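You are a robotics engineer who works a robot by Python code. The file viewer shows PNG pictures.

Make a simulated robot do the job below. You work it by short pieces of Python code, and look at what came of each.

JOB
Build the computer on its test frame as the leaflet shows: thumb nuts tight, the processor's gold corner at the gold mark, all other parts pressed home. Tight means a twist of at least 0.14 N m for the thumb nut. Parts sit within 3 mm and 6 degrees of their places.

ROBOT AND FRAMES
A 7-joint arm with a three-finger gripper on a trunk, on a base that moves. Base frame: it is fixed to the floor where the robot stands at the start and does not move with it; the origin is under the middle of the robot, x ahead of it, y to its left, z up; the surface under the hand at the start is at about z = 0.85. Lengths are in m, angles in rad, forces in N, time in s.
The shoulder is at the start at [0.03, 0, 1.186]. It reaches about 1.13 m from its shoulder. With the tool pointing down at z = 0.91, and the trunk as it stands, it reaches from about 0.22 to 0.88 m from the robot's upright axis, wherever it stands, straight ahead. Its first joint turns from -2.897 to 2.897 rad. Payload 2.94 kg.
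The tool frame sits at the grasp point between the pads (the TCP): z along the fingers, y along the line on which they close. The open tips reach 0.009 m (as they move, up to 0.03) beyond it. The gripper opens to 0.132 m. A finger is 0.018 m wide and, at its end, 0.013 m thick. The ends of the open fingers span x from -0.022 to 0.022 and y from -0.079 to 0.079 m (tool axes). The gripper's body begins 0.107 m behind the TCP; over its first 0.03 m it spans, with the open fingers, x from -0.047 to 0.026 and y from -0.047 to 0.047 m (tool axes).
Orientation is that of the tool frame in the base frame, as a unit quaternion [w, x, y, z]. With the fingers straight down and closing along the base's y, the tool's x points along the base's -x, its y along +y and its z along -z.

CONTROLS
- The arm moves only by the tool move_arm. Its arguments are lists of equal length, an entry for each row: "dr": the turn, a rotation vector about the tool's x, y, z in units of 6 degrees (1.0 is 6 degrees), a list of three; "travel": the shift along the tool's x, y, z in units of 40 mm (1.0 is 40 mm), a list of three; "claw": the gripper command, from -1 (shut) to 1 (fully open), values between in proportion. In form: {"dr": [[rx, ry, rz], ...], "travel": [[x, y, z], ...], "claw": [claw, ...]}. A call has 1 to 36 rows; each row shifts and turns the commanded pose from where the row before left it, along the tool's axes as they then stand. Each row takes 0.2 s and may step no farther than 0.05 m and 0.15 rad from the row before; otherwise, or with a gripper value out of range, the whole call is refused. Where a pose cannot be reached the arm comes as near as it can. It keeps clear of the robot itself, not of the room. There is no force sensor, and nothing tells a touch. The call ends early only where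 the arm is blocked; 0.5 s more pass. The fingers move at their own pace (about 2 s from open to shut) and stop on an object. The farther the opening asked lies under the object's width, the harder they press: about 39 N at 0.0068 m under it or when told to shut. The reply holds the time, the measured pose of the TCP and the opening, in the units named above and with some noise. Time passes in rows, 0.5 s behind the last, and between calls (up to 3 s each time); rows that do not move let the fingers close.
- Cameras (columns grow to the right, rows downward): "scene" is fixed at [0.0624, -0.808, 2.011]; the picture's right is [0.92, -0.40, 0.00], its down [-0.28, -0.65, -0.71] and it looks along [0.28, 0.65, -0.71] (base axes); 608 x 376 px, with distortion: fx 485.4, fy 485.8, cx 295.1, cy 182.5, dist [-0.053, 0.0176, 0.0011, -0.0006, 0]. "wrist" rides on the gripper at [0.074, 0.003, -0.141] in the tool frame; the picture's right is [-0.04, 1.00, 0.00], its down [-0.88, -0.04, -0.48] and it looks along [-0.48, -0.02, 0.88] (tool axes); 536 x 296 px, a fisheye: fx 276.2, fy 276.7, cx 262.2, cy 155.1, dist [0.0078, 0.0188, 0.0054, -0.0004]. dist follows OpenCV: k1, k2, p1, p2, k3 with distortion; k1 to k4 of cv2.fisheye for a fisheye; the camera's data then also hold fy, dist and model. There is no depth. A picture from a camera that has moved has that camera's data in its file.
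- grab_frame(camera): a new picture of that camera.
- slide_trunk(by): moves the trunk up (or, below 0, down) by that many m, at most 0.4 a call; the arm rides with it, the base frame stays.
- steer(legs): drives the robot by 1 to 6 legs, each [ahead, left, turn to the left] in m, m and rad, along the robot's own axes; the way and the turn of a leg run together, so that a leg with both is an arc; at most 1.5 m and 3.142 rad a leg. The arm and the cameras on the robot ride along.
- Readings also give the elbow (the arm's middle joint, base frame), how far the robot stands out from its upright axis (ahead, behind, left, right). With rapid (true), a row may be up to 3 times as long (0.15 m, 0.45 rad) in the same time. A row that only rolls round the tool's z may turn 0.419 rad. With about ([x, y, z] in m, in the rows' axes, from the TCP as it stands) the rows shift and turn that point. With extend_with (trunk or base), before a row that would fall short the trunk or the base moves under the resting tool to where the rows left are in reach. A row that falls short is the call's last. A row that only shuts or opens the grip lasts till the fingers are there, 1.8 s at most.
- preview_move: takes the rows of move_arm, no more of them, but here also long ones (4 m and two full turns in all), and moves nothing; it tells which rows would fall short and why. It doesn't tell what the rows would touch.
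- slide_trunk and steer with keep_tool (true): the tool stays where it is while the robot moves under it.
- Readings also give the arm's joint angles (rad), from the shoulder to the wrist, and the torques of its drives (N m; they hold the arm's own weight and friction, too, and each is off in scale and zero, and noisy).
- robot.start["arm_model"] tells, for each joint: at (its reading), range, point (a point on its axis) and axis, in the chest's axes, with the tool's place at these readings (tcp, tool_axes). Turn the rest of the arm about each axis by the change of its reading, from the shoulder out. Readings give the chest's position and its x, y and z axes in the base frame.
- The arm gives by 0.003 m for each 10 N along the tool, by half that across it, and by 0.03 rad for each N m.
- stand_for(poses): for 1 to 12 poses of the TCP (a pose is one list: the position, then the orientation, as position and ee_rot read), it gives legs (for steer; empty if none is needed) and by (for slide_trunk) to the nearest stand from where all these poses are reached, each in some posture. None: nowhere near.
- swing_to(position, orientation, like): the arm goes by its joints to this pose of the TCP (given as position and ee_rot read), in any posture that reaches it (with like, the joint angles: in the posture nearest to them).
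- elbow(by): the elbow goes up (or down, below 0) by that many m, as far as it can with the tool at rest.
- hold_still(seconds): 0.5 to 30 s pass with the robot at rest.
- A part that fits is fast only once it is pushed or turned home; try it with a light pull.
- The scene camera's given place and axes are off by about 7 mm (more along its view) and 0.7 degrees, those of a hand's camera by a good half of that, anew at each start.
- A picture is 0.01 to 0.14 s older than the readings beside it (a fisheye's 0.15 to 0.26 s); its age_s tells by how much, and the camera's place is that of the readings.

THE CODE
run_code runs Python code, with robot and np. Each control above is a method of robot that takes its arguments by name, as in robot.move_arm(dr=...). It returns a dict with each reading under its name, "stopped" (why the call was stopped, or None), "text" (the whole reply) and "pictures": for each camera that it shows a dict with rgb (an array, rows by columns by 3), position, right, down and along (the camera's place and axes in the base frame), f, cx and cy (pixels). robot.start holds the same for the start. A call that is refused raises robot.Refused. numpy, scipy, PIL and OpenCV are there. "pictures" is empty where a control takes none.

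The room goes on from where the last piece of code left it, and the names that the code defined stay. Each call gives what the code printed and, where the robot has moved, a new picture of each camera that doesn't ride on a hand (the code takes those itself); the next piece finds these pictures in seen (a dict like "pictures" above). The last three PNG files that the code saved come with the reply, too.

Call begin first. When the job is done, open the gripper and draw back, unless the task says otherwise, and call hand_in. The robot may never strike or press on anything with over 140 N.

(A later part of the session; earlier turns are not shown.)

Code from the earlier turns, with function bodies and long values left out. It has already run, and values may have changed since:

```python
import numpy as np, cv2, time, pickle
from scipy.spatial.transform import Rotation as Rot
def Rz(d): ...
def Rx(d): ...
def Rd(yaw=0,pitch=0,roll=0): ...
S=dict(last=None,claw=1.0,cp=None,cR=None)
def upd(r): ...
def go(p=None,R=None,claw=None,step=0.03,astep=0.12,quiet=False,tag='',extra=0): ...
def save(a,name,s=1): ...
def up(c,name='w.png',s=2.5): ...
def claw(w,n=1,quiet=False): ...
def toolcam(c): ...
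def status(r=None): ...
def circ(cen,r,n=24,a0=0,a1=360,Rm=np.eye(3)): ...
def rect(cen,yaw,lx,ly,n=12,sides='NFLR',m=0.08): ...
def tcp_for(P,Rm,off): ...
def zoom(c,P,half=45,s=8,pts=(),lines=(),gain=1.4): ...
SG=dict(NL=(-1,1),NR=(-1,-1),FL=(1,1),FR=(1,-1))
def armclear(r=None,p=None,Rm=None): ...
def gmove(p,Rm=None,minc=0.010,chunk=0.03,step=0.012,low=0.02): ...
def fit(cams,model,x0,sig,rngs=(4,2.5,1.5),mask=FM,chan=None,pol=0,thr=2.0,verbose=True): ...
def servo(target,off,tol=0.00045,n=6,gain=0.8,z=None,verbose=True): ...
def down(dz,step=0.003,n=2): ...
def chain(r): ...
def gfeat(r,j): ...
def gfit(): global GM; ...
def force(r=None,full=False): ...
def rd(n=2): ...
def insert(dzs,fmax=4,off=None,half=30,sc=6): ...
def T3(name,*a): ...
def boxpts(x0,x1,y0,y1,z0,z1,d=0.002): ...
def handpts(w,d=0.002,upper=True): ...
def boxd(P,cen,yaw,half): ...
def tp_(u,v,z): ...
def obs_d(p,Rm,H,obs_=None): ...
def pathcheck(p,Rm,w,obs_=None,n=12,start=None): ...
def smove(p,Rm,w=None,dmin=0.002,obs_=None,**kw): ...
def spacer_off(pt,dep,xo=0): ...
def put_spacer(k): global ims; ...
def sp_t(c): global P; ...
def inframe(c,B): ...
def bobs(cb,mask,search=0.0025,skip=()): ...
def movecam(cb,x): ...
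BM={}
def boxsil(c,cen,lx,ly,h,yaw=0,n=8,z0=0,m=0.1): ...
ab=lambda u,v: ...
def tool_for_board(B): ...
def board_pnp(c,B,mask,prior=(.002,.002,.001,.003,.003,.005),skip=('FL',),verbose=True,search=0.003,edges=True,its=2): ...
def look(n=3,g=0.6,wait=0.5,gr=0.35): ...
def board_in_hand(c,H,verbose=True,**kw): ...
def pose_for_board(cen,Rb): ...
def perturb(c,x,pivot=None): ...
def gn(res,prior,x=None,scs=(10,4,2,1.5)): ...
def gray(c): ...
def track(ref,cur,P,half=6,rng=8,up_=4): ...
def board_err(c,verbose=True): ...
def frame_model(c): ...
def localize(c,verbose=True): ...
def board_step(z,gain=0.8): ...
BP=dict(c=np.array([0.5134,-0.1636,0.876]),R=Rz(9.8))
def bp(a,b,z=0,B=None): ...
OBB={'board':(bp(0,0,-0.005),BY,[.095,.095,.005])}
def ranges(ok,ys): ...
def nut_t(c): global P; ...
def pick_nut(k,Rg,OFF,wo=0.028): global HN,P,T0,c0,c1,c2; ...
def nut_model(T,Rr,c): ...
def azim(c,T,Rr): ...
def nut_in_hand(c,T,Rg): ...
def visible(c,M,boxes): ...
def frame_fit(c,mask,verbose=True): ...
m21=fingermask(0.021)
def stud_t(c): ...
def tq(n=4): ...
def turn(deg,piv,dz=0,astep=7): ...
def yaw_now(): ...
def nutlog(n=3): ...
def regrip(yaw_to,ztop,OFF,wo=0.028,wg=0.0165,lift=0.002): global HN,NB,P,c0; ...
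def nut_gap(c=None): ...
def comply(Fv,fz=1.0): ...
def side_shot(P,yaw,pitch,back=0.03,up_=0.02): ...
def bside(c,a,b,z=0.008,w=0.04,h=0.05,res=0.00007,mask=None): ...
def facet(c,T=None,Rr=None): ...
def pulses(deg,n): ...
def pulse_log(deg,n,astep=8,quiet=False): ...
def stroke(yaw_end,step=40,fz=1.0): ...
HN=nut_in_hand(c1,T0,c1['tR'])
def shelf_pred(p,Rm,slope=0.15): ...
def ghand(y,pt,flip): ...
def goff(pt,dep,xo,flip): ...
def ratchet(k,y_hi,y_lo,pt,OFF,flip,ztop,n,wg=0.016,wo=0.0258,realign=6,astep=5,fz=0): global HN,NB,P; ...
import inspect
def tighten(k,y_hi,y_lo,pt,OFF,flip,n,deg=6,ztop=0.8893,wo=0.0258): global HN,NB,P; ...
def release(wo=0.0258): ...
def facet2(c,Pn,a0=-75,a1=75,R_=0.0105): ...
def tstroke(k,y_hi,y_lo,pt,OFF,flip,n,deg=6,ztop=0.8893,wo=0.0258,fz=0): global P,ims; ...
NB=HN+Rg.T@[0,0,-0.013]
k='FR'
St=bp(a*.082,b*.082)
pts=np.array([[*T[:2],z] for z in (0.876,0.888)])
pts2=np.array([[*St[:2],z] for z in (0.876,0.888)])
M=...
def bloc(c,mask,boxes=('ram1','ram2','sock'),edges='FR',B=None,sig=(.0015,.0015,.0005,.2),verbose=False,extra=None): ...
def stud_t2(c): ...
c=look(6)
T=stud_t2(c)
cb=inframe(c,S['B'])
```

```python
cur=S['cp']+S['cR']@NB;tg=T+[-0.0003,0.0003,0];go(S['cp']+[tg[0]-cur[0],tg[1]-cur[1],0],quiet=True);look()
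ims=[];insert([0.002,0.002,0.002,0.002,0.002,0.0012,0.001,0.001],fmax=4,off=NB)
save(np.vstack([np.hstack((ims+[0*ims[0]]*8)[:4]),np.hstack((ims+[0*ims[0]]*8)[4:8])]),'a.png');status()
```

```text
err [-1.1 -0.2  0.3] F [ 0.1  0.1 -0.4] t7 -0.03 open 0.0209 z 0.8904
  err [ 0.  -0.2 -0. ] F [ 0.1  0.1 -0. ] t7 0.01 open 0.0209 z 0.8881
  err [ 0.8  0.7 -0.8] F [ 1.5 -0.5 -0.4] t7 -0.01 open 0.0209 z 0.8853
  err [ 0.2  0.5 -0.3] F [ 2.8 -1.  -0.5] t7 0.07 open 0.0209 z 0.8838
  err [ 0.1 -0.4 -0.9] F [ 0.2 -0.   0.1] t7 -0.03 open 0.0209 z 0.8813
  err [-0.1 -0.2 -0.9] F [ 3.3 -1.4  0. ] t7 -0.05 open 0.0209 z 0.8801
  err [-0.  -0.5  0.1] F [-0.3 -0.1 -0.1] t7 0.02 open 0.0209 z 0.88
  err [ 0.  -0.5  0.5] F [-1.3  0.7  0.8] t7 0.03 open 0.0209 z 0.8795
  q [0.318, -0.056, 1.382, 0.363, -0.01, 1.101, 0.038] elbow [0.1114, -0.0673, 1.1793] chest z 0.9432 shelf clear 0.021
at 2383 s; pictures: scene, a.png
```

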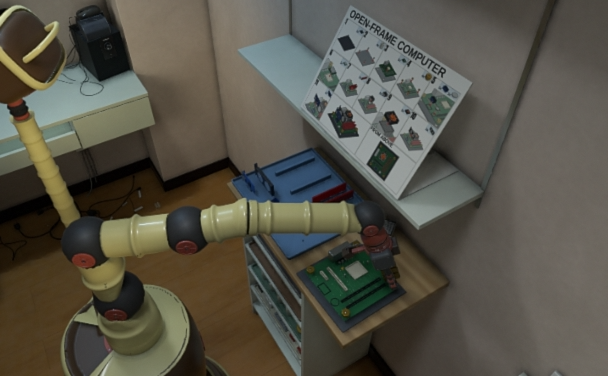

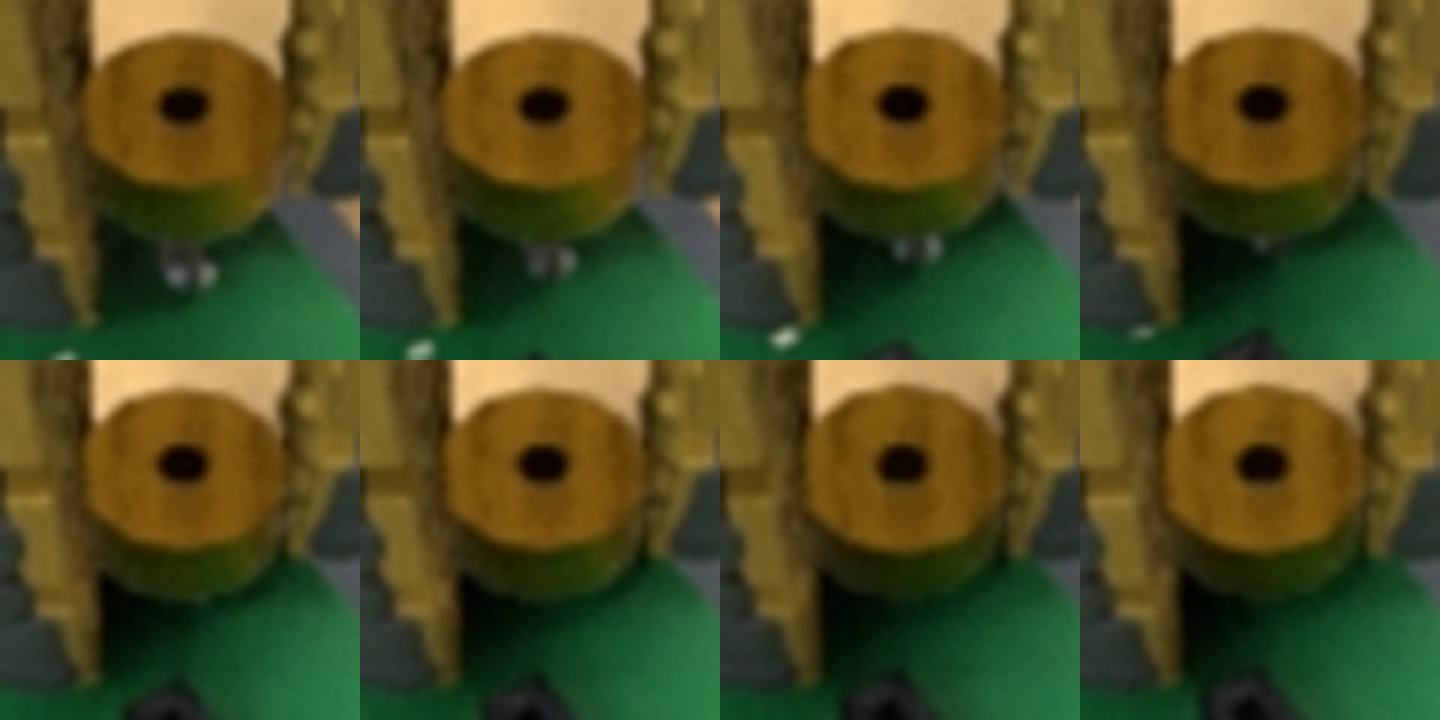

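```python
ims=[];insert([0.0007,0.0007,0.0007],fmax=2.5,off=NB)
status()
```

```text
err [-0.8 -0.1  1.6] F [ 3.2 -1.2  2. ] t7 -0.06 open 0.0209 z 0.8798
  err [-0.7 -0.2  2.3] F [ 0.3 -0.2  4.3] t7 0.05 open 0.0209 z 0.8798
contact
  q [0.318, -0.058, 1.384, 0.365, -0.01, 1.098, 0.038] elbow [0.1152, -0.0672, 1.1794] chest z 0.9432 shelf clear 0.020
at 2385 s; pictures: scene
```

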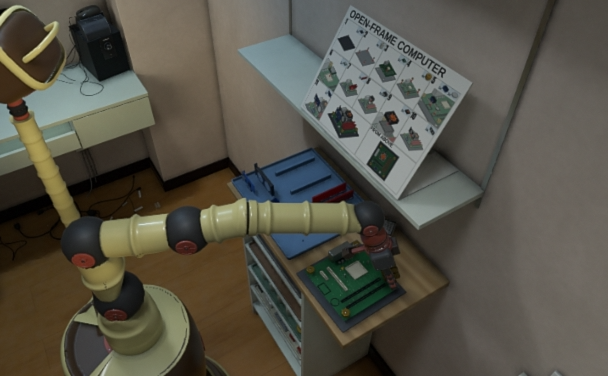

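```python
go(S['cp']+[0,0,0.0005],quiet=True)
turn(-14,NB,astep=5);nutlog();status();tot=14
P=S['cp']+S['cR']@HN;P[2]=0.8925;print(P)
Pn=np.array([*P[:2],0.8893])
for flip,ys in((0,range(-50,6,5)),(1,range(-10,51,5))):
  for pt,dep,xo in ((20,0.0065,0.006),(23,0.005,0.006),(26,0.005,0.006),(20,0.008,0.002),(22,0.008,0.002),(24,0.008,0.002),(20,0.009,0.002)):
        O_=goff(pt,dep,xo,flip);out=[]
        for y in ys:
            Rm=ghand(y,pt,flip);p=tcp_for(Pn,Rm,O_)
            d,kk=min(obs_d(p,Rm,handpts(w),OBB) for w in(0.0203,0.0258))
            out.append('%d:%.1f/%.0f'%(y,d*1e3,armclear(None,p,Rm)*1e3))
        print(flip,pt,dep,xo,' '.join(out))
```

```text
yaw -34 q7 0.35 t7 0.043 F [ 2.8 -2.8  1.5] z 0.8809 open 0.0209
  q [0.278, -0.042, 1.365, 0.361, -0.12, 1.124, 0.349] elbow [0.1187, -0.0597, 1.1759] chest z 0.936 shelf clear 0.010
[ 0.6072 -0.2307  0.8925]
0 20 0.0065 0.006 -50:1.7/-0 -45:1.7/3 -40:1.7/6 -35:1.7/10 -30:1.7/13 -25:1.7/16 -20:1.7/19 -15:1.7/22 -10:1.7/24 -5:1.0/26 0:-0.1/27 5:-0.8/27
0 23 0.005 0.006 -50:2.4/7 -45:2.4/11 -40:2.4/15 -35:2.4/20 -30:2.4/24 -25:2.4/29 -20:2.4/32 -15:2.4/35 -10:2.3/38 -5:1.1/40 0:0.3/41 5:-0.5/42
0 26 0.005 0.006 -50:1.7/16 -45:1.7/21 -40:1.7/26 -35:1.7/32 -30:1.7/37 -25:1.7/42 -20:1.7/46 -15:1.7/50 -10:1.7/53 -5:1.1/55 0:0.2/56 5:-0.5/57
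0 20 0.008 0.002 -50:-1.1/3 -45:-1.1/6 -40:-1.1/10 -35:-1.1/13 -30:-1.1/17 -25:-1.1/20 -20:-1.1/24 -15:-1.1/26 -10:-1.3/29 -5:-2.1/30 0:-2.1/31 5:-2.4/32
0 22 0.008 0.002 -50:-1.7/9 -45:-1.7/12 -40:-1.7/16 -35:-1.7/21 -30:-1.7/25 -25:-1.7/29 -20:-1.7/33 -15:-1.7/36 -10:-1.7/38 -5:-2.3/40 0:-2.3/41 5:-2.3/42
0 24 0.008 0.002 -50:-2.2/14 -45:-2.2/19 -40:-2.2/24 -35:-2.2/28 -30:-2.2/33 -25:-2.2/38 -20:-2.2/42 -15:-2.2/45 -10:-2.2/48 -5:-2.5/50 0:-2.5/51 5:-2.5/52
0 20 0.009 0.002 -50:-2.1/4 -45:-2.1/7 -40:-2.1/10 -35:-2.1/14 -30:-2.1/18 -25:-2.1/21 -20:-2.1/24 -15:-2.1/27 -10:-2.1/29 -5:-2.3/31 0:-2.3/32 5:-2.5/32
1 20 0.0065 0.006 -10:1.7/24 -5:1.7/26 0:1.7/27 5:1.7/27 10:1.7/27 15:1.9/27 20:1.9/25 25:2.0/24 30:2.5/21 35:2.7/18 40:1.3/15 45:1.1/12 50:1.1/8
1 23 0.005 0.006 -10:2.4/38 -5:2.4/40 0:2.4/41 5:2.4/42 10:2.4/42 15:2.7/41 20:2.7/39 25:2.7/37 30:3.0/34 35:3.4/31 40:2.5/27 45:2.5/23 50:2.5/18
1 26 0.005 0.006 -10:1.7/53 -5:1.7/55 0:1.7/56 5:1.7/57 10:1.8/57 15:2.0/56 20:2.0/54 25:2.1/52 30:2.4/49 35:2.9/45 40:2.6/40 45:2.4/35 50:2.4/30
1 20 0.008 0.002 -10:-1.1/29 -5:-1.1/30 0:-1.1/31 5:-1.1/32 10:-0.8/32 15:-0.8/31 20:-0.1/30 25:0.8/28 30:0.5/25 35:-0.6/23 40:-1.7/19 45:-1.7/16 50:-1.7/12
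1 22 0.008 0.002 -10:-1.7/38 -5:-1.7/40 0:-1.7/41 5:-1.4/42 10:-1.4/42 15:-1.2/41 20:-0.2/39 25:0.5/37 30:0.5/35 35:-0.4/31 40:-1.7/28 45:-1.8/24 50:-1.8/19
1 24 0.008 0.002 -10:-2.2/48 -5:-2.2/50 0:-2.2/51 5:-1.9/52 10:-1.9/52 15:-1.2/51 20:-0.3/49 25:0.4/47 30:0.6/44 35:-0.3/40 40:-1.6/36 45:-1.9/32 50:-1.9/27
1 20 0.009 0.002 -10:-2.1/29 -5:-2.1/31 0:-2.1/32 5:-1.8/32 10:-1.8/32 15:-1.2/31 20:-0.4/30 25:0.3/28 30:0.4/26 35:-0.7/23 40:-1.8/20 45:-2.4/16 50:-2.4/13
at 2387 s; pictures: scene
```

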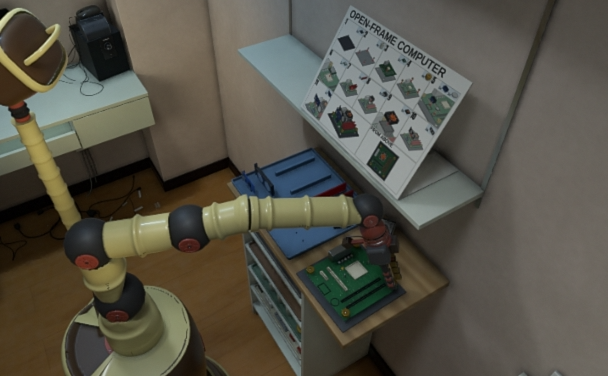

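```python
c=look();print(c['e'],c['F'],c['tp']+c['tR']@NB)
claw(0.0258,quiet=True);c=look();print(c['F'])
OFFR=goff(23,0.005,0.006,0)
P=np.array([*P[:2],0.8925]);nut_t(c);print(P)
Rm=ghand(-20,23,0);gmove(tcp_for(P+[0,0,0.002],Rm,OFFR),Rm,step=0.004,minc=0.008);look()
lg=ratchet('FR',-8,-38,23,OFFR,0,0.8925,4,fz=2);tot+=120
c=look(4);save(zoom(toolcam(c),OFFR,50,5,gain=2),'a.png');status()
```

```text
[0.0006 0.0005 0.0016] [ 3.0164 -2.5476  1.4937] [ 0.6076 -0.2306  0.879 ]
[ 0.1358 -0.039  -0.178 ]
[ 0.606  -0.2302  0.8925]
gmove min clear 0.020   q [0.318, -0.096, 1.398, 0.391, -0.009, 1.047, 0.04] elbow [0.1063, -0.0654, 1.179] chest z 0.936 shelf clear 0.028
t7 [-0.09, -0.07, -0.04, -0.08] mean -0.070 open [0.021 0.021] F [ 0.  -0.7  2.1] max 4.4 clear 0.013
  q [0.353, -0.082, 1.353, 0.438, 0.096, 1.04, -0.246] elbow [0.1043, -0.0708, 1.1833] chest z 0.9321 shelf clear 0.037
at 2423 s; pictures: scene, a.png
```

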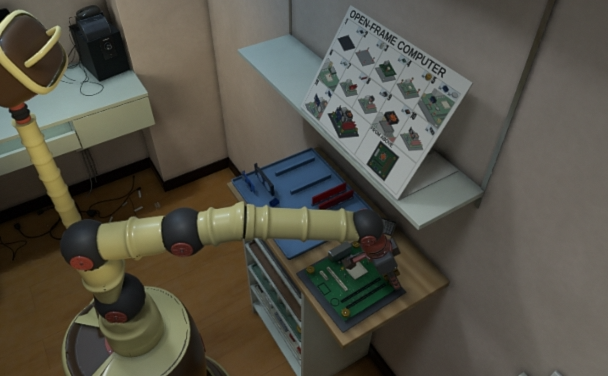

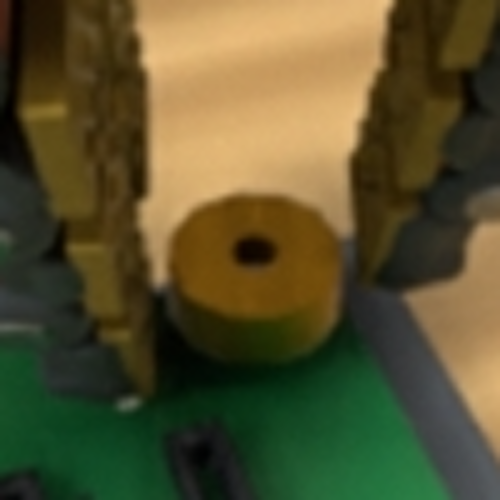

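```python
claw(0.016,quiet=True);rd(2)
for i in range(2): down(-0.001)
down(0.002);claw(0.0258,quiet=True);c=look();print(c['F'])
```

```text
err [0.6 0.3 0.2] F [-1.5  0.7  0. ] t7 0.0 open 0.0218   err [ 0.2 -0.5 -1.2] F [-2.4  1.2 -5.9] t7 0.02 open 0.0218   err [ 0.2 -0.4 -2.2] F [-0.3 -1.3 -9.7] t7 -0.02 open 0.0218   err [ 0.6 -0.4  0.2] F [ 1.9 -0.7 -4.5] t7 0.04 open 0.0218 [0.0207 0.0071 0.227 ]
at 2431 s; pictures: scene
```

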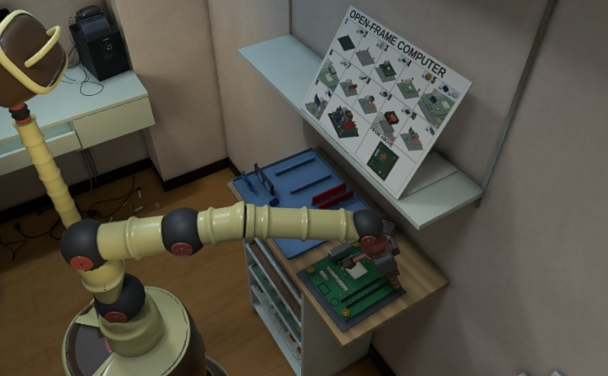

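```python
for j in range(6):
    zt=max(0.8893,0.8923-tot/360*0.0008)
    if armclear()<0.036: upd(robot.elbow(by=-0.04));look()
    lg=ratchet('FR',-6,-38,23,OFFR,0,zt,6);tot+=6*32
    if lg[-3:,0].mean()>0.05: break
print(tot);status()
c=look(); save(zoom(toolcam(c),OFFR,50,5,gain=2),'a.png')
```

```text
t7 [-0.01, -0.11, -0.04, -0.01, 0.01, -0.07] mean -0.038 open [0.0213 0.0212] F [ 0.3 -0.2  0.6] max 2.9 clear 0.013
t7 [0.03, -0.07, -0.06, 0.09, 0.02, 0.01] mean 0.003 open [0.0216 0.0212] F [ 1.3 -1.  -0.3] max 4.0 clear 0.014
t7 [-0.1, 0.04, -0.02, 0.04, 0.01, -0.11] mean -0.023 open [0.0214 0.0213] F [ 2.2 -1.4 -0.5] max 3.8 clear 0.015
t7 [-0.03, -0.07, 0.0, -0.01, -0.06, 0.0] mean -0.028 open [0.0216 0.0213] F [ 0.3 -0.5 -0.8] max 3.1 clear 0.016
t7 [-0.05, 0.01, -0.14, 0.01, 0.06, 0.05] mean -0.010 open [0.0214 0.0213] F [-1.  -2.  -0.9] max 3.9 clear 0.017
t7 [-0.1, 0.13, -0.02, -0.07, -0.05, -0.01] mean -0.020 open [0.0215 0.0212] F [-0.3  0.3 -1.6] max 3.9 clear 0.017
1286
  q [0.36, -0.066, 1.232, 0.607, 0.122, 0.972, -0.307] elbow [0.1041, -0.0727, 1.2071] chest z 0.9329 shelf clear 0.042
at 2653 s; pictures: scene, a.png
```

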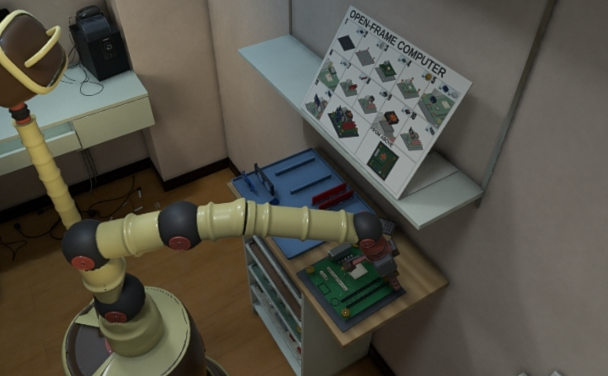

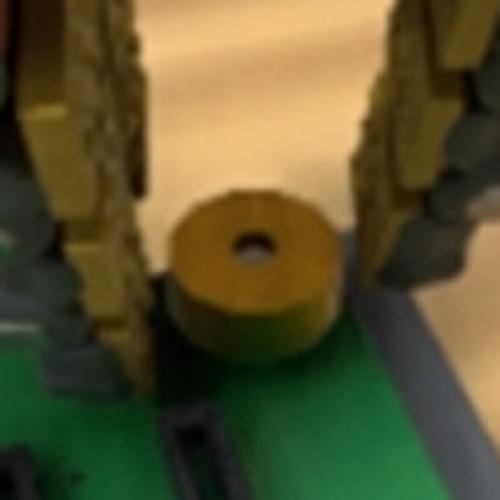

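```python
for j in range(2):
    lg=ratchet('FR',-6,-38,23,OFFR,0,0.8893,6);tot+=6*32
print(tot);status()
Pn=np.array([*P[:2],0.8893]);print(Pn)
for flip,ys in((1,range(5,46,5)),(0,range(-30,6,5))):
  for pt,dep,xo in ((17,0.008,0.002),(18,0.008,0.002),(18,0.008,0.003),(18,0.008,0.004),(18,0.0075,0.003),(17,0.0075,0.002),(19,0.008,0.005)):
        O_=goff(pt,dep,xo,flip);out=[]
        for y in ys:
            Rm=ghand(y,pt,flip);p=tcp_for(Pn,Rm,O_)
            d,kk=min(obs_d(p,Rm,handpts(w),OBB) for w in(0.0203,0.0258))
            out.append('%d:%.1f%s/%.0f'%(y,d*1e3,kk[-2:],armclear(None,p,Rm)*1e3))
        print(flip,pt,dep,xo,' '.join(out))
```

```text
t7 [0.04, -0.02, 0.02, -0.13, 0.03, -0.05] mean -0.018 open [0.0218 0.0213] F [-1.1  0.3 -1.9] max 7.3 clear 0.017
t7 [-0.06, 0.11, 0.08, 0.05, 0.12, 0.22] mean 0.087 open [0.0215 0.0211] F [-0.3 -0.2 -0.5] max 3.9 clear 0.016
1670
  q [0.358, -0.04, 1.169, 0.663, 0.117, 0.965, -0.298] elbow [0.1097, -0.0741, 1.2133] chest z 0.9323 shelf clear 0.038
[ 0.6069 -0.2301  0.8893]
1 17 0.008 0.002 5:-0.3rd/18 10:-0.3rd/17 15:0.0rd/17 20:0.0rd/16 25:0.8rd/14 30:0.5m2/12 35:-0.9m2/10 40:-1.5m2/8 45:-1.5m2/5
1 18 0.008 0.002 5:-0.6rd/22 10:-0.6rd/22 15:-0.3rd/22 20:-0.3rd/20 25:0.6rd/19 30:0.5m2/17 35:-0.9m2/14 40:-1.5m2/11 45:-1.5m2/8
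1 18 0.008 0.003 5:-0.2rd/21 10:-0.2rd/21 15:0.1rd/21 20:0.1rd/20 25:0.7rd/18 30:1.3rd/16 35:-0.1m2/13 40:-1.0m2/11 45:-1.2m2/8
1 18 0.008 0.004 5:0.1rd/20 10:0.1rd/20 15:0.4rd/20 20:0.4rd/19 25:0.6rd/17 30:1.3rd/15 35:0.8m2/13 40:-0.6m2/10 45:-0.9m2/7
1 18 0.0075 0.003 5:0.2rd/21 10:0.2rd/21 15:0.5rd/20 20:0.5rd/19 25:0.9rd/18 30:1.5m2/16 35:-0.1m2/13 40:-0.8m2/10 45:-0.8m2/7
1 17 0.0075 0.002 5:0.2rd/17 10:0.2rd/17 15:0.5rd/17 20:0.5rd/16 25:1.1rd/14 30:0.4m2/12 35:-0.7m2/10 40:-1.0m2/7 45:-1.0m2/5
1 19 0.008 0.005 5:0.1rd/24 10:0.1rd/24 15:0.4rd/24 20:0.4rd/22 25:0.5rd/21 30:1.2rd/19 35:1.6rd/16 40:0.2m2/13 45:-0.6m2/10
0 17 0.008 0.002 -30:-0.3rd/6 -25:-0.3rd/9 -20:-0.3rd/11 -15:-0.3rd/13 -10:-1.3m2/15 -5:-2.1m2/16 0:-2.1m2/17 5:-2.4m2/18
0 18 0.008 0.002 -30:-0.6rd/10 -25:-0.6rd/12 -20:-0.6rd/15 -15:-0.6rd/18 -10:-1.3m2/19 -5:-2.4m2/21 0:-2.4m2/22 5:-2.4m2/22
0 18 0.008 0.003 -30:-0.2rd/9 -25:-0.2rd/12 -20:-0.2rd/14 -15:-0.2rd/17 -10:-0.8m2/19 -5:-1.8m2/20 0:-2.1m2/21 5:-2.4m2/21
0 18 0.008 0.004 -30:0.1rd/8 -25:0.1rd/11 -20:0.1rd/13 -15:0.1rd/16 -10:-0.1m2/18 -5:-0.9m2/19 0:-1.8m2/20 5:-2.3m2/20
0 18 0.0075 0.003 -30:0.2rd/8 -25:0.2rd/11 -20:0.2rd/14 -15:0.2rd/16 -10:-0.7m2/18 -5:-1.6m2/20 0:-2.4m2/21 5:-2.4m2/21
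0 17 0.0075 0.002 -30:0.2rd/6 -25:0.2rd/8 -20:0.2rd/11 -15:-0.0m2/13 -10:-1.3m2/15 -5:-2.4m2/16 0:-2.4m2/17 5:-2.4m2/17
0 19 0.008 0.005 -30:0.1rd/11 -25:0.1rd/14 -20:0.1rd/17 -15:0.1rd/19 -10:0.1rd/21 -5:-0.2m2/23 0:-1.0m2/24 5:-1.8m2/24
at 2733 s; pictures: scene
```

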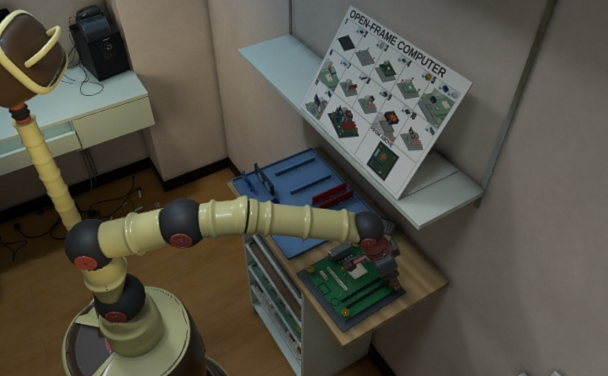

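```python
OFFT=goff(20,0.0072,0.004,0)
for y in range(-35,1,5):
    Rm=ghand(y,20,0);p=tcp_for(Pn,Rm,OFFT);print(y,[round(obs_d(p,Rm,handpts(w),OBB)[0]*1e3,1) for w in(0.0203,0.0258)],round(armclear(None,p,Rm),3))
upd(robot.elbow(by=-0.04));look()
Rm=ghand(-9,20,0);gmove(tcp_for(Pn+[0,0,0.002],Rm,OFFT),Rm,step=0.004,low=0.0,minc=0.008);look()
ims=[]
tstroke('FR',-9,-33,20,OFFT,0,6,deg=3)
save(np.hstack(ims[:6]),'a.png');status()
```

```text
-35 [np.float64(0.6), np.float64(0.3)] 0.012
-30 [np.float64(0.6), np.float64(0.3)] 0.015
-25 [np.float64(0.6), np.float64(0.3)] 0.019
-20 [np.float64(0.6), np.float64(0.3)] 0.022
-15 [np.float64(0.6), np.float64(0.3)] 0.024
-10 [np.float64(0.1), np.float64(0.3)] 0.027
-5 [np.float64(-0.8), np.float64(-0.3)] 0.028
0 [np.float64(-1.6), np.float64(-1.4)] 0.029
gmove min clear 0.025   q [0.344, -0.037, 1.346, 0.377, 0.072, 1.108, -0.204] elbow [0.1168, -0.0742, 1.1769] chest z 0.9323 shelf clear 0.025
facet (np.float64(3.9), np.float64(0.12)) t7 [0.01, 0.19, 0.14, 0.11, 0.1, 0.13, -0.04, -0.06] held 0.042 open 0.0215 F [ 0.4 -2.5 -2.9]
facet (np.float64(-10.4), np.float64(0.13)) t7 [0.11, 0.18, 0.18, 0.13, 0.12, 0.12, 0.14, 0.16] held 0.045 open 0.0208 F [-2.9 -1.1 -1.1]
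facet (np.float64(-5.6), np.float64(0.14)) t7 [0.11, 0.14, -0.02, -0.11, 0.0, 0.05, 0.11, 0.11] held 0.060 open 0.0204 F [ 0.2 -2.8 -0.7]
facet (np.float64(-7.1), np.float64(0.13)) t7 [0.11, 0.1, 0.06, 0.08, 0.02, -0.12, 0.05, 0.11] held 0.118 open 0.0206 F [ 0.2 -4.3 -1.8]
facet (np.float64(-9.7), np.float64(0.19)) t7 [0.12, 0.16, 0.15, 0.1, 0.1, 0.05, 0.01, 0.13] held 0.055 open 0.0202 F [-15.3   3.    0. ]
facet (np.float64(-11.0), np.float64(0.2)) t7 [0.14, 0.05, 0.11, 0.15, 0.18, 0.07, 0.11, 0.03] held 0.098 open 0.0206 F [-12.3   4.7  -2.9]
  q [0.346, -0.033, 1.339, 0.387, 0.075, 1.1, -0.209] elbow [0.1159, -0.0725, 1.176] chest z 0.9326 shelf clear 0.027
at 2818 s; pictures: scene, a.png
```

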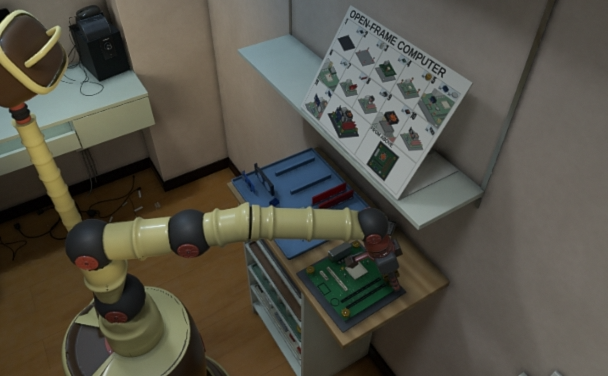

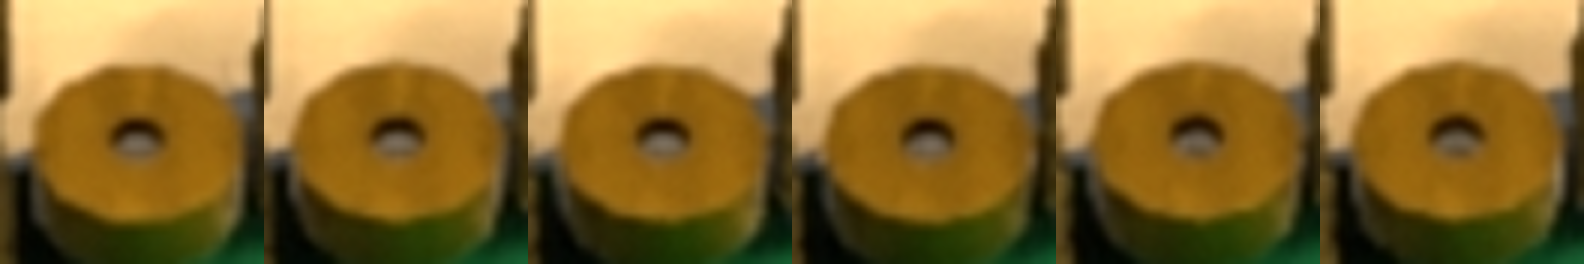

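```python
go(S['cp']-S['cR'][:,2]*0.012+[0,0,0.003],step=0.004,quiet=True)
gmove(S['cp']+[-0.04,0.005,0.02],step=0.01,minc=0.008)
gmove([0.50,-0.21,0.97],Rd(0,20),chunk=0.05)
Rm=ghand(25,18,1)
Rmid=Rd(0,20)@Rot.from_rotvec([0,0,np.radians(80)]).as_matrix()
print(Rmid.round(2),Rm.round(2))
go(None,Rmid,quiet=True);status()
go(None,Rm,quiet=True);status()
upd(robot.elbow(by=-0.08));c=look();up(c,'a.png');status()
```

```text
gmove min clear 0.039   q [0.361, -0.215, 1.401, 0.494, 0.08, 1.114, -0.225] elbow [0.0733, -0.0617, 1.2003] chest z 0.9398 shelf clear 0.058
gmove min clear 0.086   q [0.4, -0.431, 1.471, 0.625, 0.147, 1.148, -0.433] elbow [0.0224, -0.0461, 1.2211] chest z 0.9398 shelf clear 0.117
[[-0.16  0.93  0.34]
 [ 0.98  0.17  0.  ]
 [-0.06  0.34 -0.94]] [[ 0.86  0.42  0.28]
 [ 0.4  -0.91  0.13]
 [ 0.31  0.   -0.95]]
  q [0.403, -0.401, 1.386, 0.7, 0.148, 1.136, 0.956] elbow [0.0215, -0.0459, 1.2311] chest z 0.9335 shelf clear 0.116
  q [0.447, -0.269, 1.253, 0.714, 0.257, 1.241, 2.203] elbow [0.0445, -0.0663, 1.2372] chest z 0.9335 shelf clear 0.104
  q [0.447, -0.323, 1.653, 0.176, 0.246, 1.429, 2.251] elbow [0.0526, -0.0674, 1.1602] chest z 0.9335 shelf clear 0.103
at 2832 s; pictures: scene, a.png
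```

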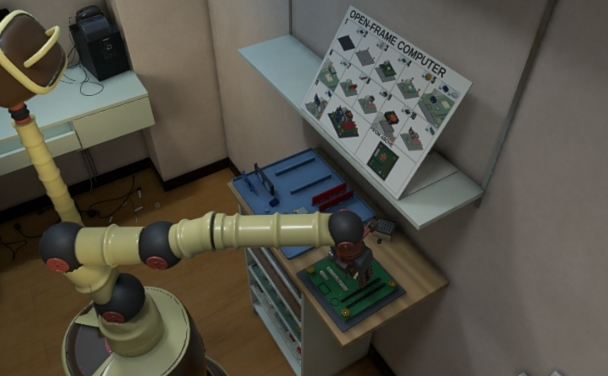

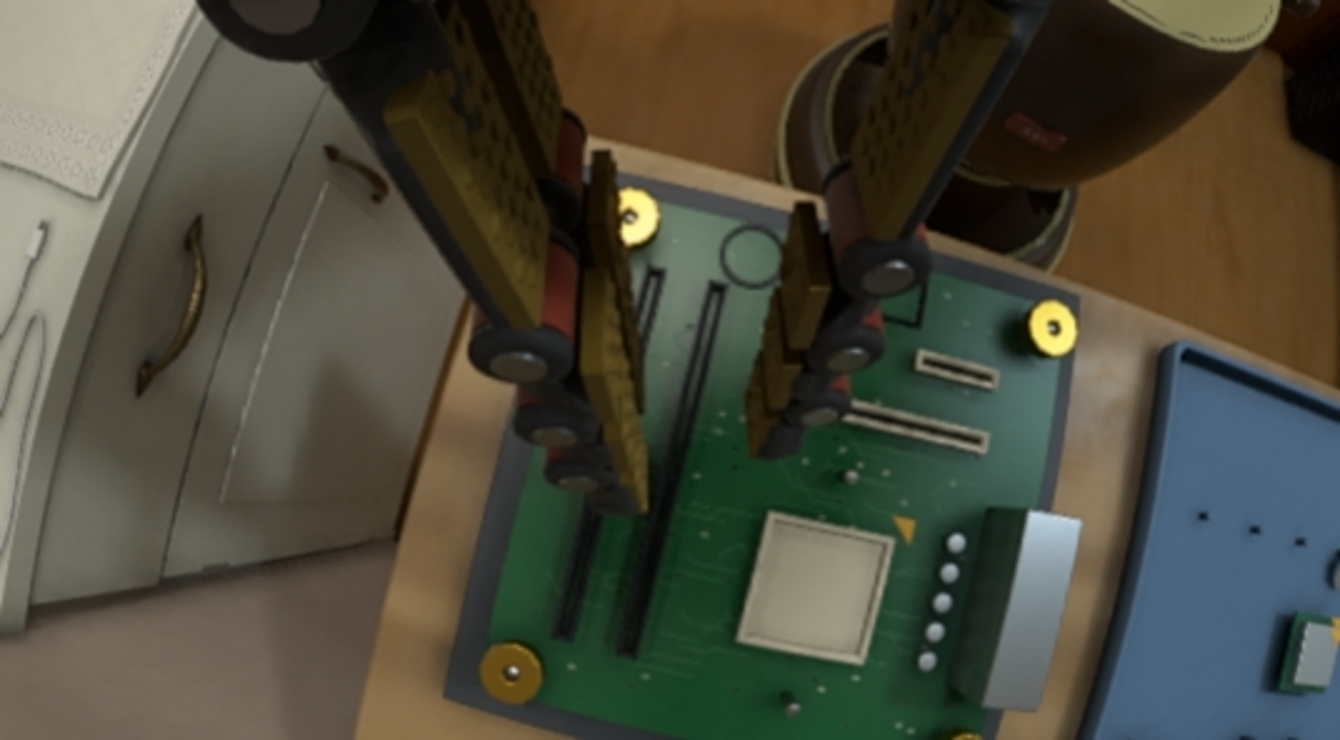

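```python
BV2=[c]
OFFT=goff(18,0.008,0.0025,1)
Rm=ghand(25,18,1)
gmove(tcp_for(Pn+[-0.02,-0.005,0.03],Rm,OFFT),Rm,chunk=0.03);look()
gmove(tcp_for(Pn+[0,0,0.013],Rm,OFFT),Rm,step=0.006,minc=0.008);c=look()
P=Pn.copy();servo(nut_t,OFFT,tol=0.0006,z=0.8893+0.012,n=3);print(P)
go(S['cp']+[0,0,-0.008],step=0.004,quiet=True);c=look();print(c['F'])
save(zoom(toolcam(c),OFFT,50,8,gain=2),'a.png');status()
```

```text
gmove min clear 0.027   q [0.431, 0.042, 1.433, 0.119, 0.246, 1.344, 2.244] elbow [0.1242, -0.1008, 1.1668] chest z 0.9627 shelf clear 0.027
gmove min clear 0.013   q [0.414, 0.115, 1.389, 0.11, 0.244, 1.319, 2.258] elbow [0.1413, -0.1013, 1.159] chest z 0.9627 shelf clear 0.013
  servo d [ 0.74  0.51 -0.78]
  servo d [ 0.15  0.04 -0.18]
[ 0.6071 -0.2306  0.8893]
[ 0.3203 -0.0713 -0.252 ]
  q [0.412, 0.119, 1.396, 0.115, 0.246, 1.304, 2.255] elbow [0.1415, -0.0998, 1.156] chest z 0.9611 shelf clear 0.017
at 2842 s; pictures: scene, a.png
```

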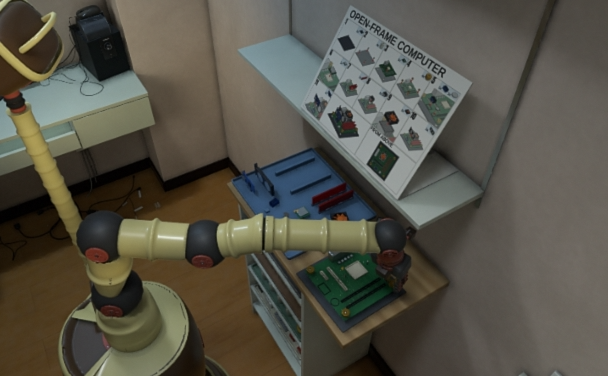

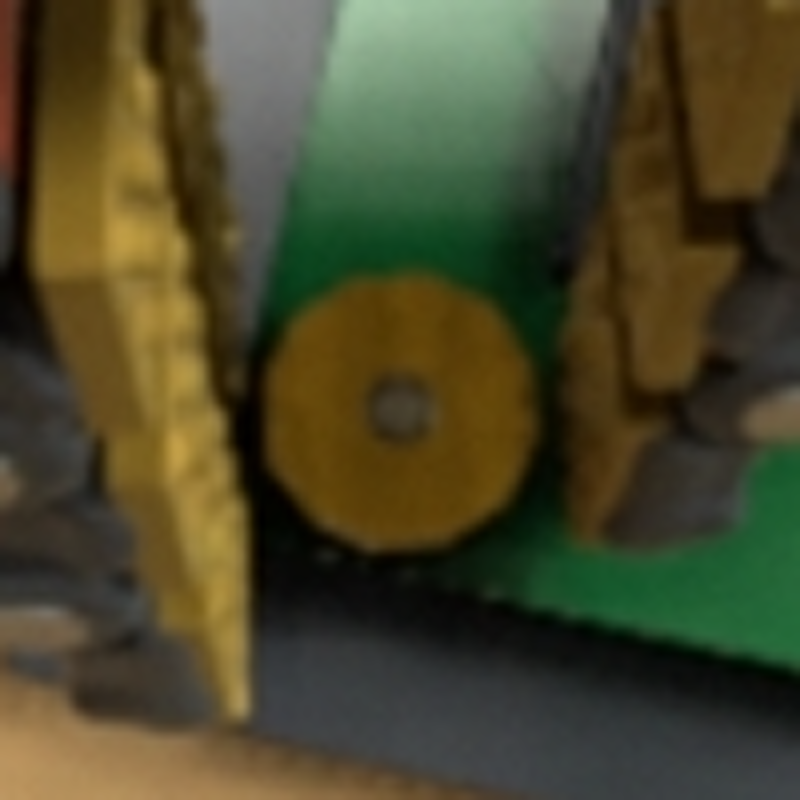

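```python
print(yaw_now());upd(robot.elbow(by=0.03));look();status()
ims=[]
tstroke('FR',31,7,18,OFFT,1,6,deg=3)
save(np.hstack(ims[:6]),'a.png');status()
```

```text
-155.1206266392434
  q [0.412, 0.119, 1.396, 0.115, 0.246, 1.304, 2.255] elbow [0.1415, -0.0998, 1.156] chest z 0.9611 shelf clear 0.017
facet (np.float64(8.1), np.float64(0.1)) t7 [-0.03, 0.06, 0.07, 0.08, 0.1, 0.15, 0.18, 0.14] held 0.050 open 0.0204 F [-1.9 -0.9 -0.2]
facet (np.float64(8.2), np.float64(0.13)) t7 [-0.11, 0.01, 0.07, 0.03, 0.06, 0.12, 0.02, 0.14] held 0.155 open 0.0206 F [-6.1  0.8 -0.8]
facet (np.float64(-3.4), np.float64(0.13)) t7 [0.12, 0.21, 0.16, 0.19, 0.22, 0.24, 0.22, 0.2] held 0.058 open 0.0209 F [-2.9  0.1 -0.6]
facet (np.float64(2.0), np.float64(0.15)) t7 [-0.04, 0.06, 0.09, 0.05, 0.14, 0.01, 0.14, 0.25] held 0.085 open 0.0205 F [-0.3  1.1 -0.3]
facet (np.float64(0.5), np.float64(0.16)) t7 [-0.03, -0.07, 0.05, 0.12, 0.04, 0.1, 0.01, 0.13] held 0.098 open 0.0204 F [-1.8  1.4 -0.3]
facet (np.float64(-1.0), np.float64(0.12)) t7 [-0.02, 0.08, 0.15, 0.11, 0.13, 0.13, 0.06, 0.04] held 0.083 open 0.0208 F [-0.5 -1.4 -0.2]
  q [0.421, 0.141, 1.176, 0.391, 0.272, 1.253, 2.115] elbow [0.1443, -0.1036, 1.1833] chest z 0.9486 shelf clear 0.017
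at 2919 s; pictures: scene, a.png
```

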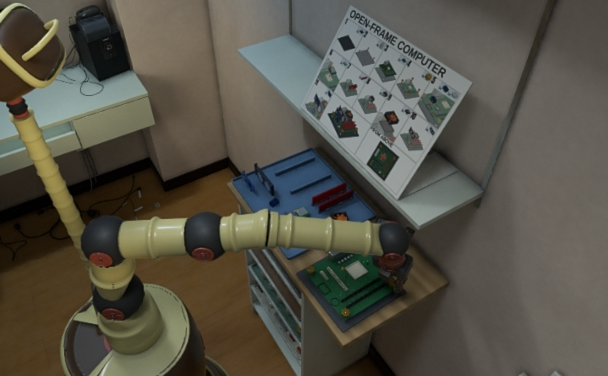

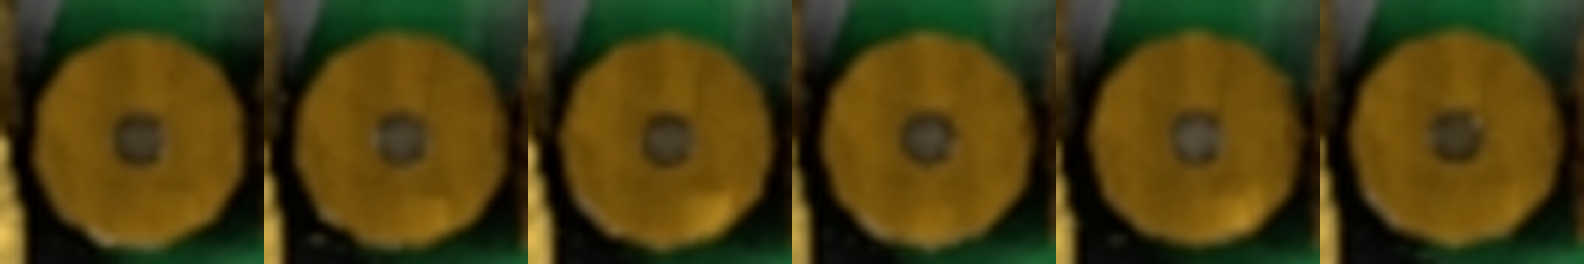

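```python
OBB['nutFR']=(np.array([*P[:2],0.8827]),0,[0.0105,0.0105,0.0067])
go(S['cp']-S['cR'][:,2]*0.012+[0,0,0.002],step=0.004,quiet=True);status()
gmove(S['cp']+[-0.04,-0.005,0.015],step=0.01,minc=0.006)
gmove([0.47,-0.20,0.96],ghand(10,22,1),chunk=0.05)
claw(0.09,quiet=True)
gmove([0.42,-0.20,0.925],ghand(10,24,1),chunk=0.05);c=look(6);BV2.append(c);up(c,'a.png')
gmove([0.43,-0.13,0.935],ghand(10,24,1),chunk=0.05);c=look(6);BV2.append(c);up(c,'b.png')
```

```text
q [0.424, 0.136, 1.161, 0.394, 0.271, 1.272, 2.119] elbow [0.1419, -0.1062, 1.1929] chest z 0.9486 shelf clear 0.012
gmove min clear 0.028   q [0.457, -0.005, 1.222, 0.469, 0.276, 1.283, 2.086] elbow [0.1073, -0.1008, 1.2046] chest z 0.9411 shelf clear 0.046
gmove min clear 0.084   q [0.447, -0.524, 1.443, 0.805, 0.248, 1.108, 2.44] elbow [-0.0058, -0.0375, 1.2315] chest z 0.9356 shelf clear 0.153
gmove min clear 0.185   q [0.504, -0.71, 1.543, 1.009, 0.312, 0.991, 2.325] elbow [-0.0488, -0.0245, 1.2425] chest z 0.9513 shelf clear 0.215
gmove min clear 0.199   q [0.353, -0.782, 1.522, 1.096, 0.264, 0.946, 2.496] elbow [-0.0664, -0.0087, 1.2493] chest z 0.9518 shelf clear 0.199
at 2934 s; pictures: scene, a.png, b.png
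```

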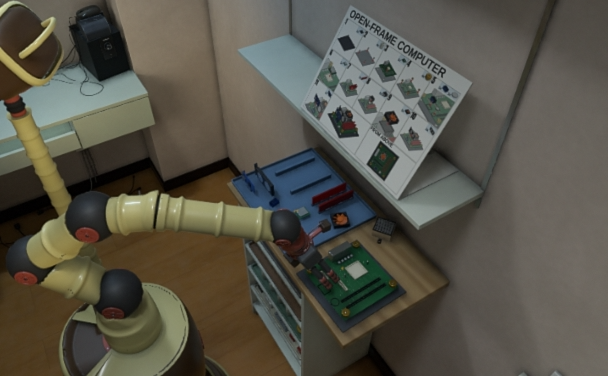

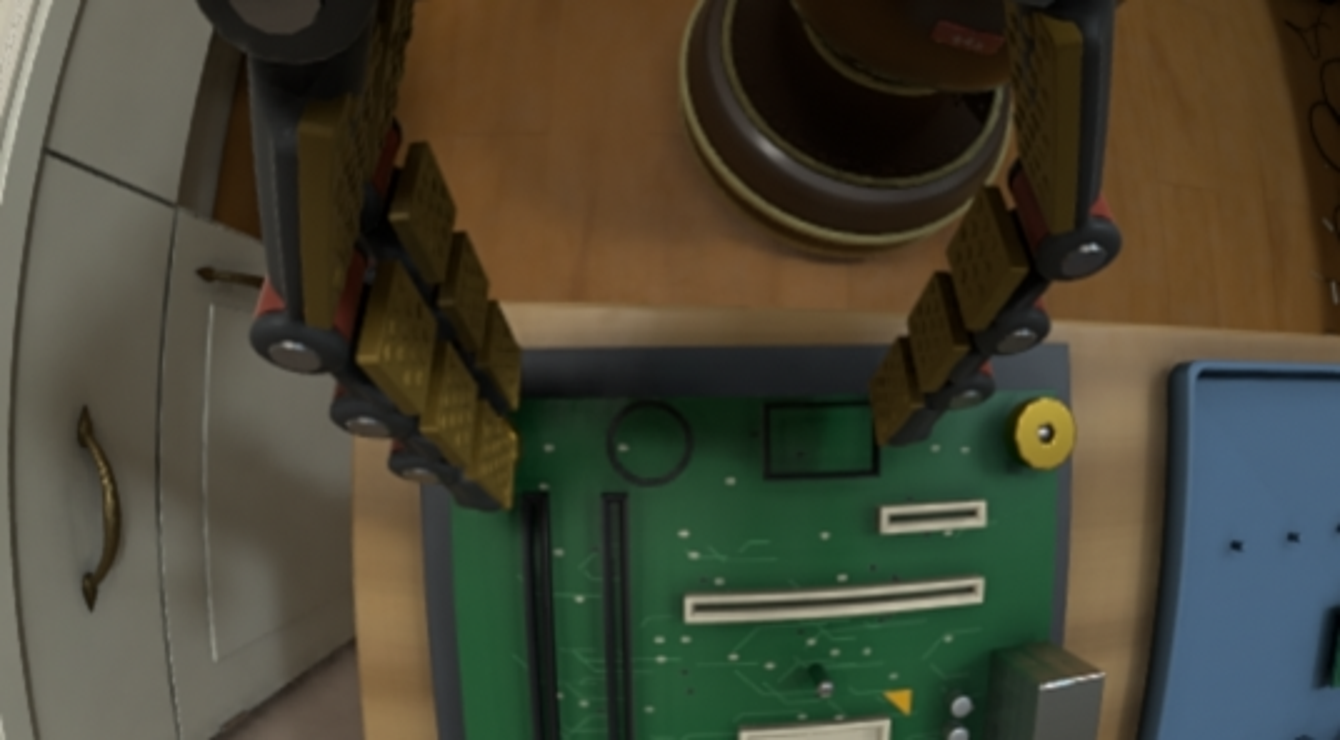

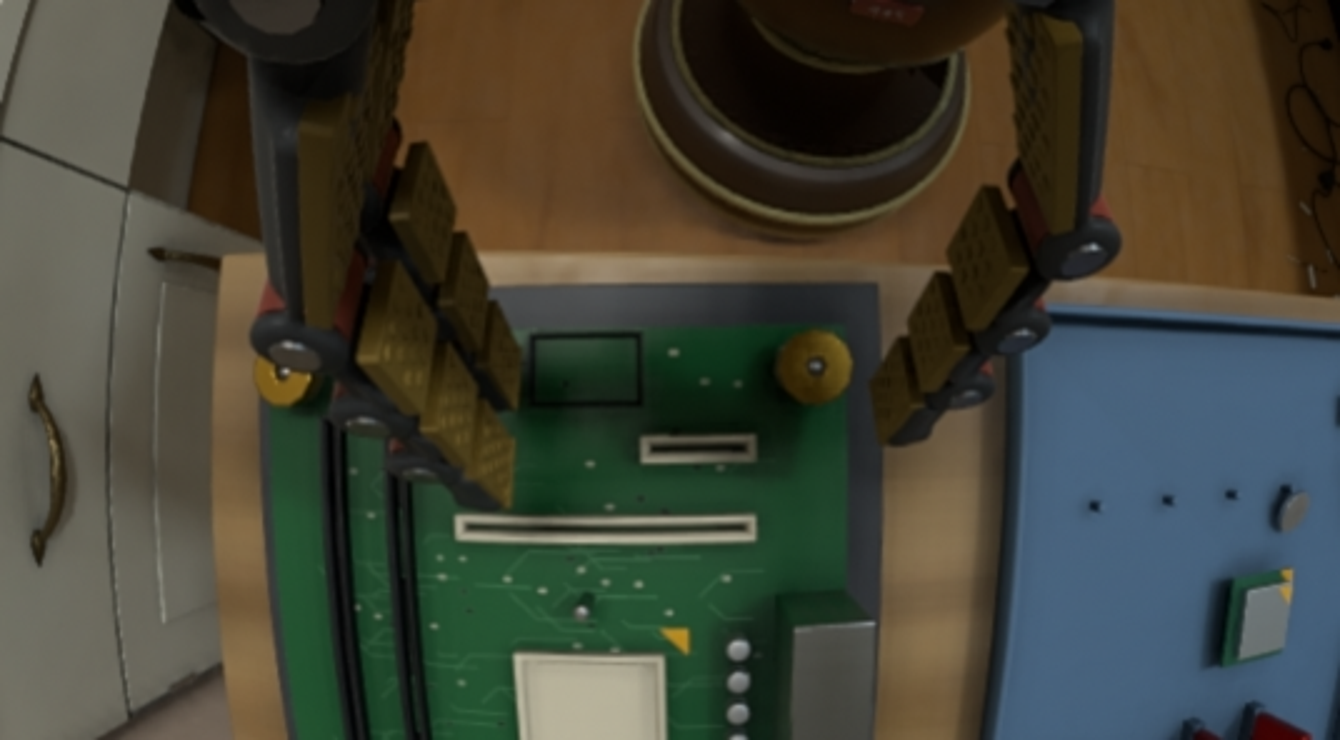

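```python
gmove([0.51,-0.15,0.945],ghand(10,24,1),chunk=0.05);c=look(6);BV2.append(c);up(c,'a.png')
TV=[]
gmove([0.45,0.0,0.96],ghand(7,24,1),chunk=0.1)
gmove([0.435,0.15,0.925],ghand(7,26,1),chunk=0.1);c=look(6);TV.append(c);up(c,'b.png')
gmove([0.41,0.19,0.925],ghand(7,26,1),chunk=0.1);c=look(6);TV.append(c);up(c,'c.png')
```

```text
gmove min clear 0.118   q [0.335, -0.461, 1.401, 0.859, 0.246, 0.981, 2.536] elbow [0.0112, -0.0346, 1.2467] chest z 0.9449 shelf clear 0.118
gmove min clear 0.139   q [0.03, -0.756, 1.407, 1.127, 0.077, 0.948, 2.951] elbow [-0.0728, 0.0011, 1.2547] chest z 0.9362 shelf clear 0.159
gmove min clear 0.162   q [-0.056, -0.717, 1.349, 1.272, 0.063, 0.808, 3.03] elbow [-0.0712, 0.0016, 1.2902] chest z 0.9663 shelf clear 0.162
gmove min clear 0.162   q [-0.056, -0.717, 1.349, 1.271, 0.063, 0.808, 3.03] elbow [-0.0712, 0.0016, 1.2902] chest z 0.9663 shelf clear 0.162
at 2947 s; pictures: scene, a.png, b.png, c.png
```

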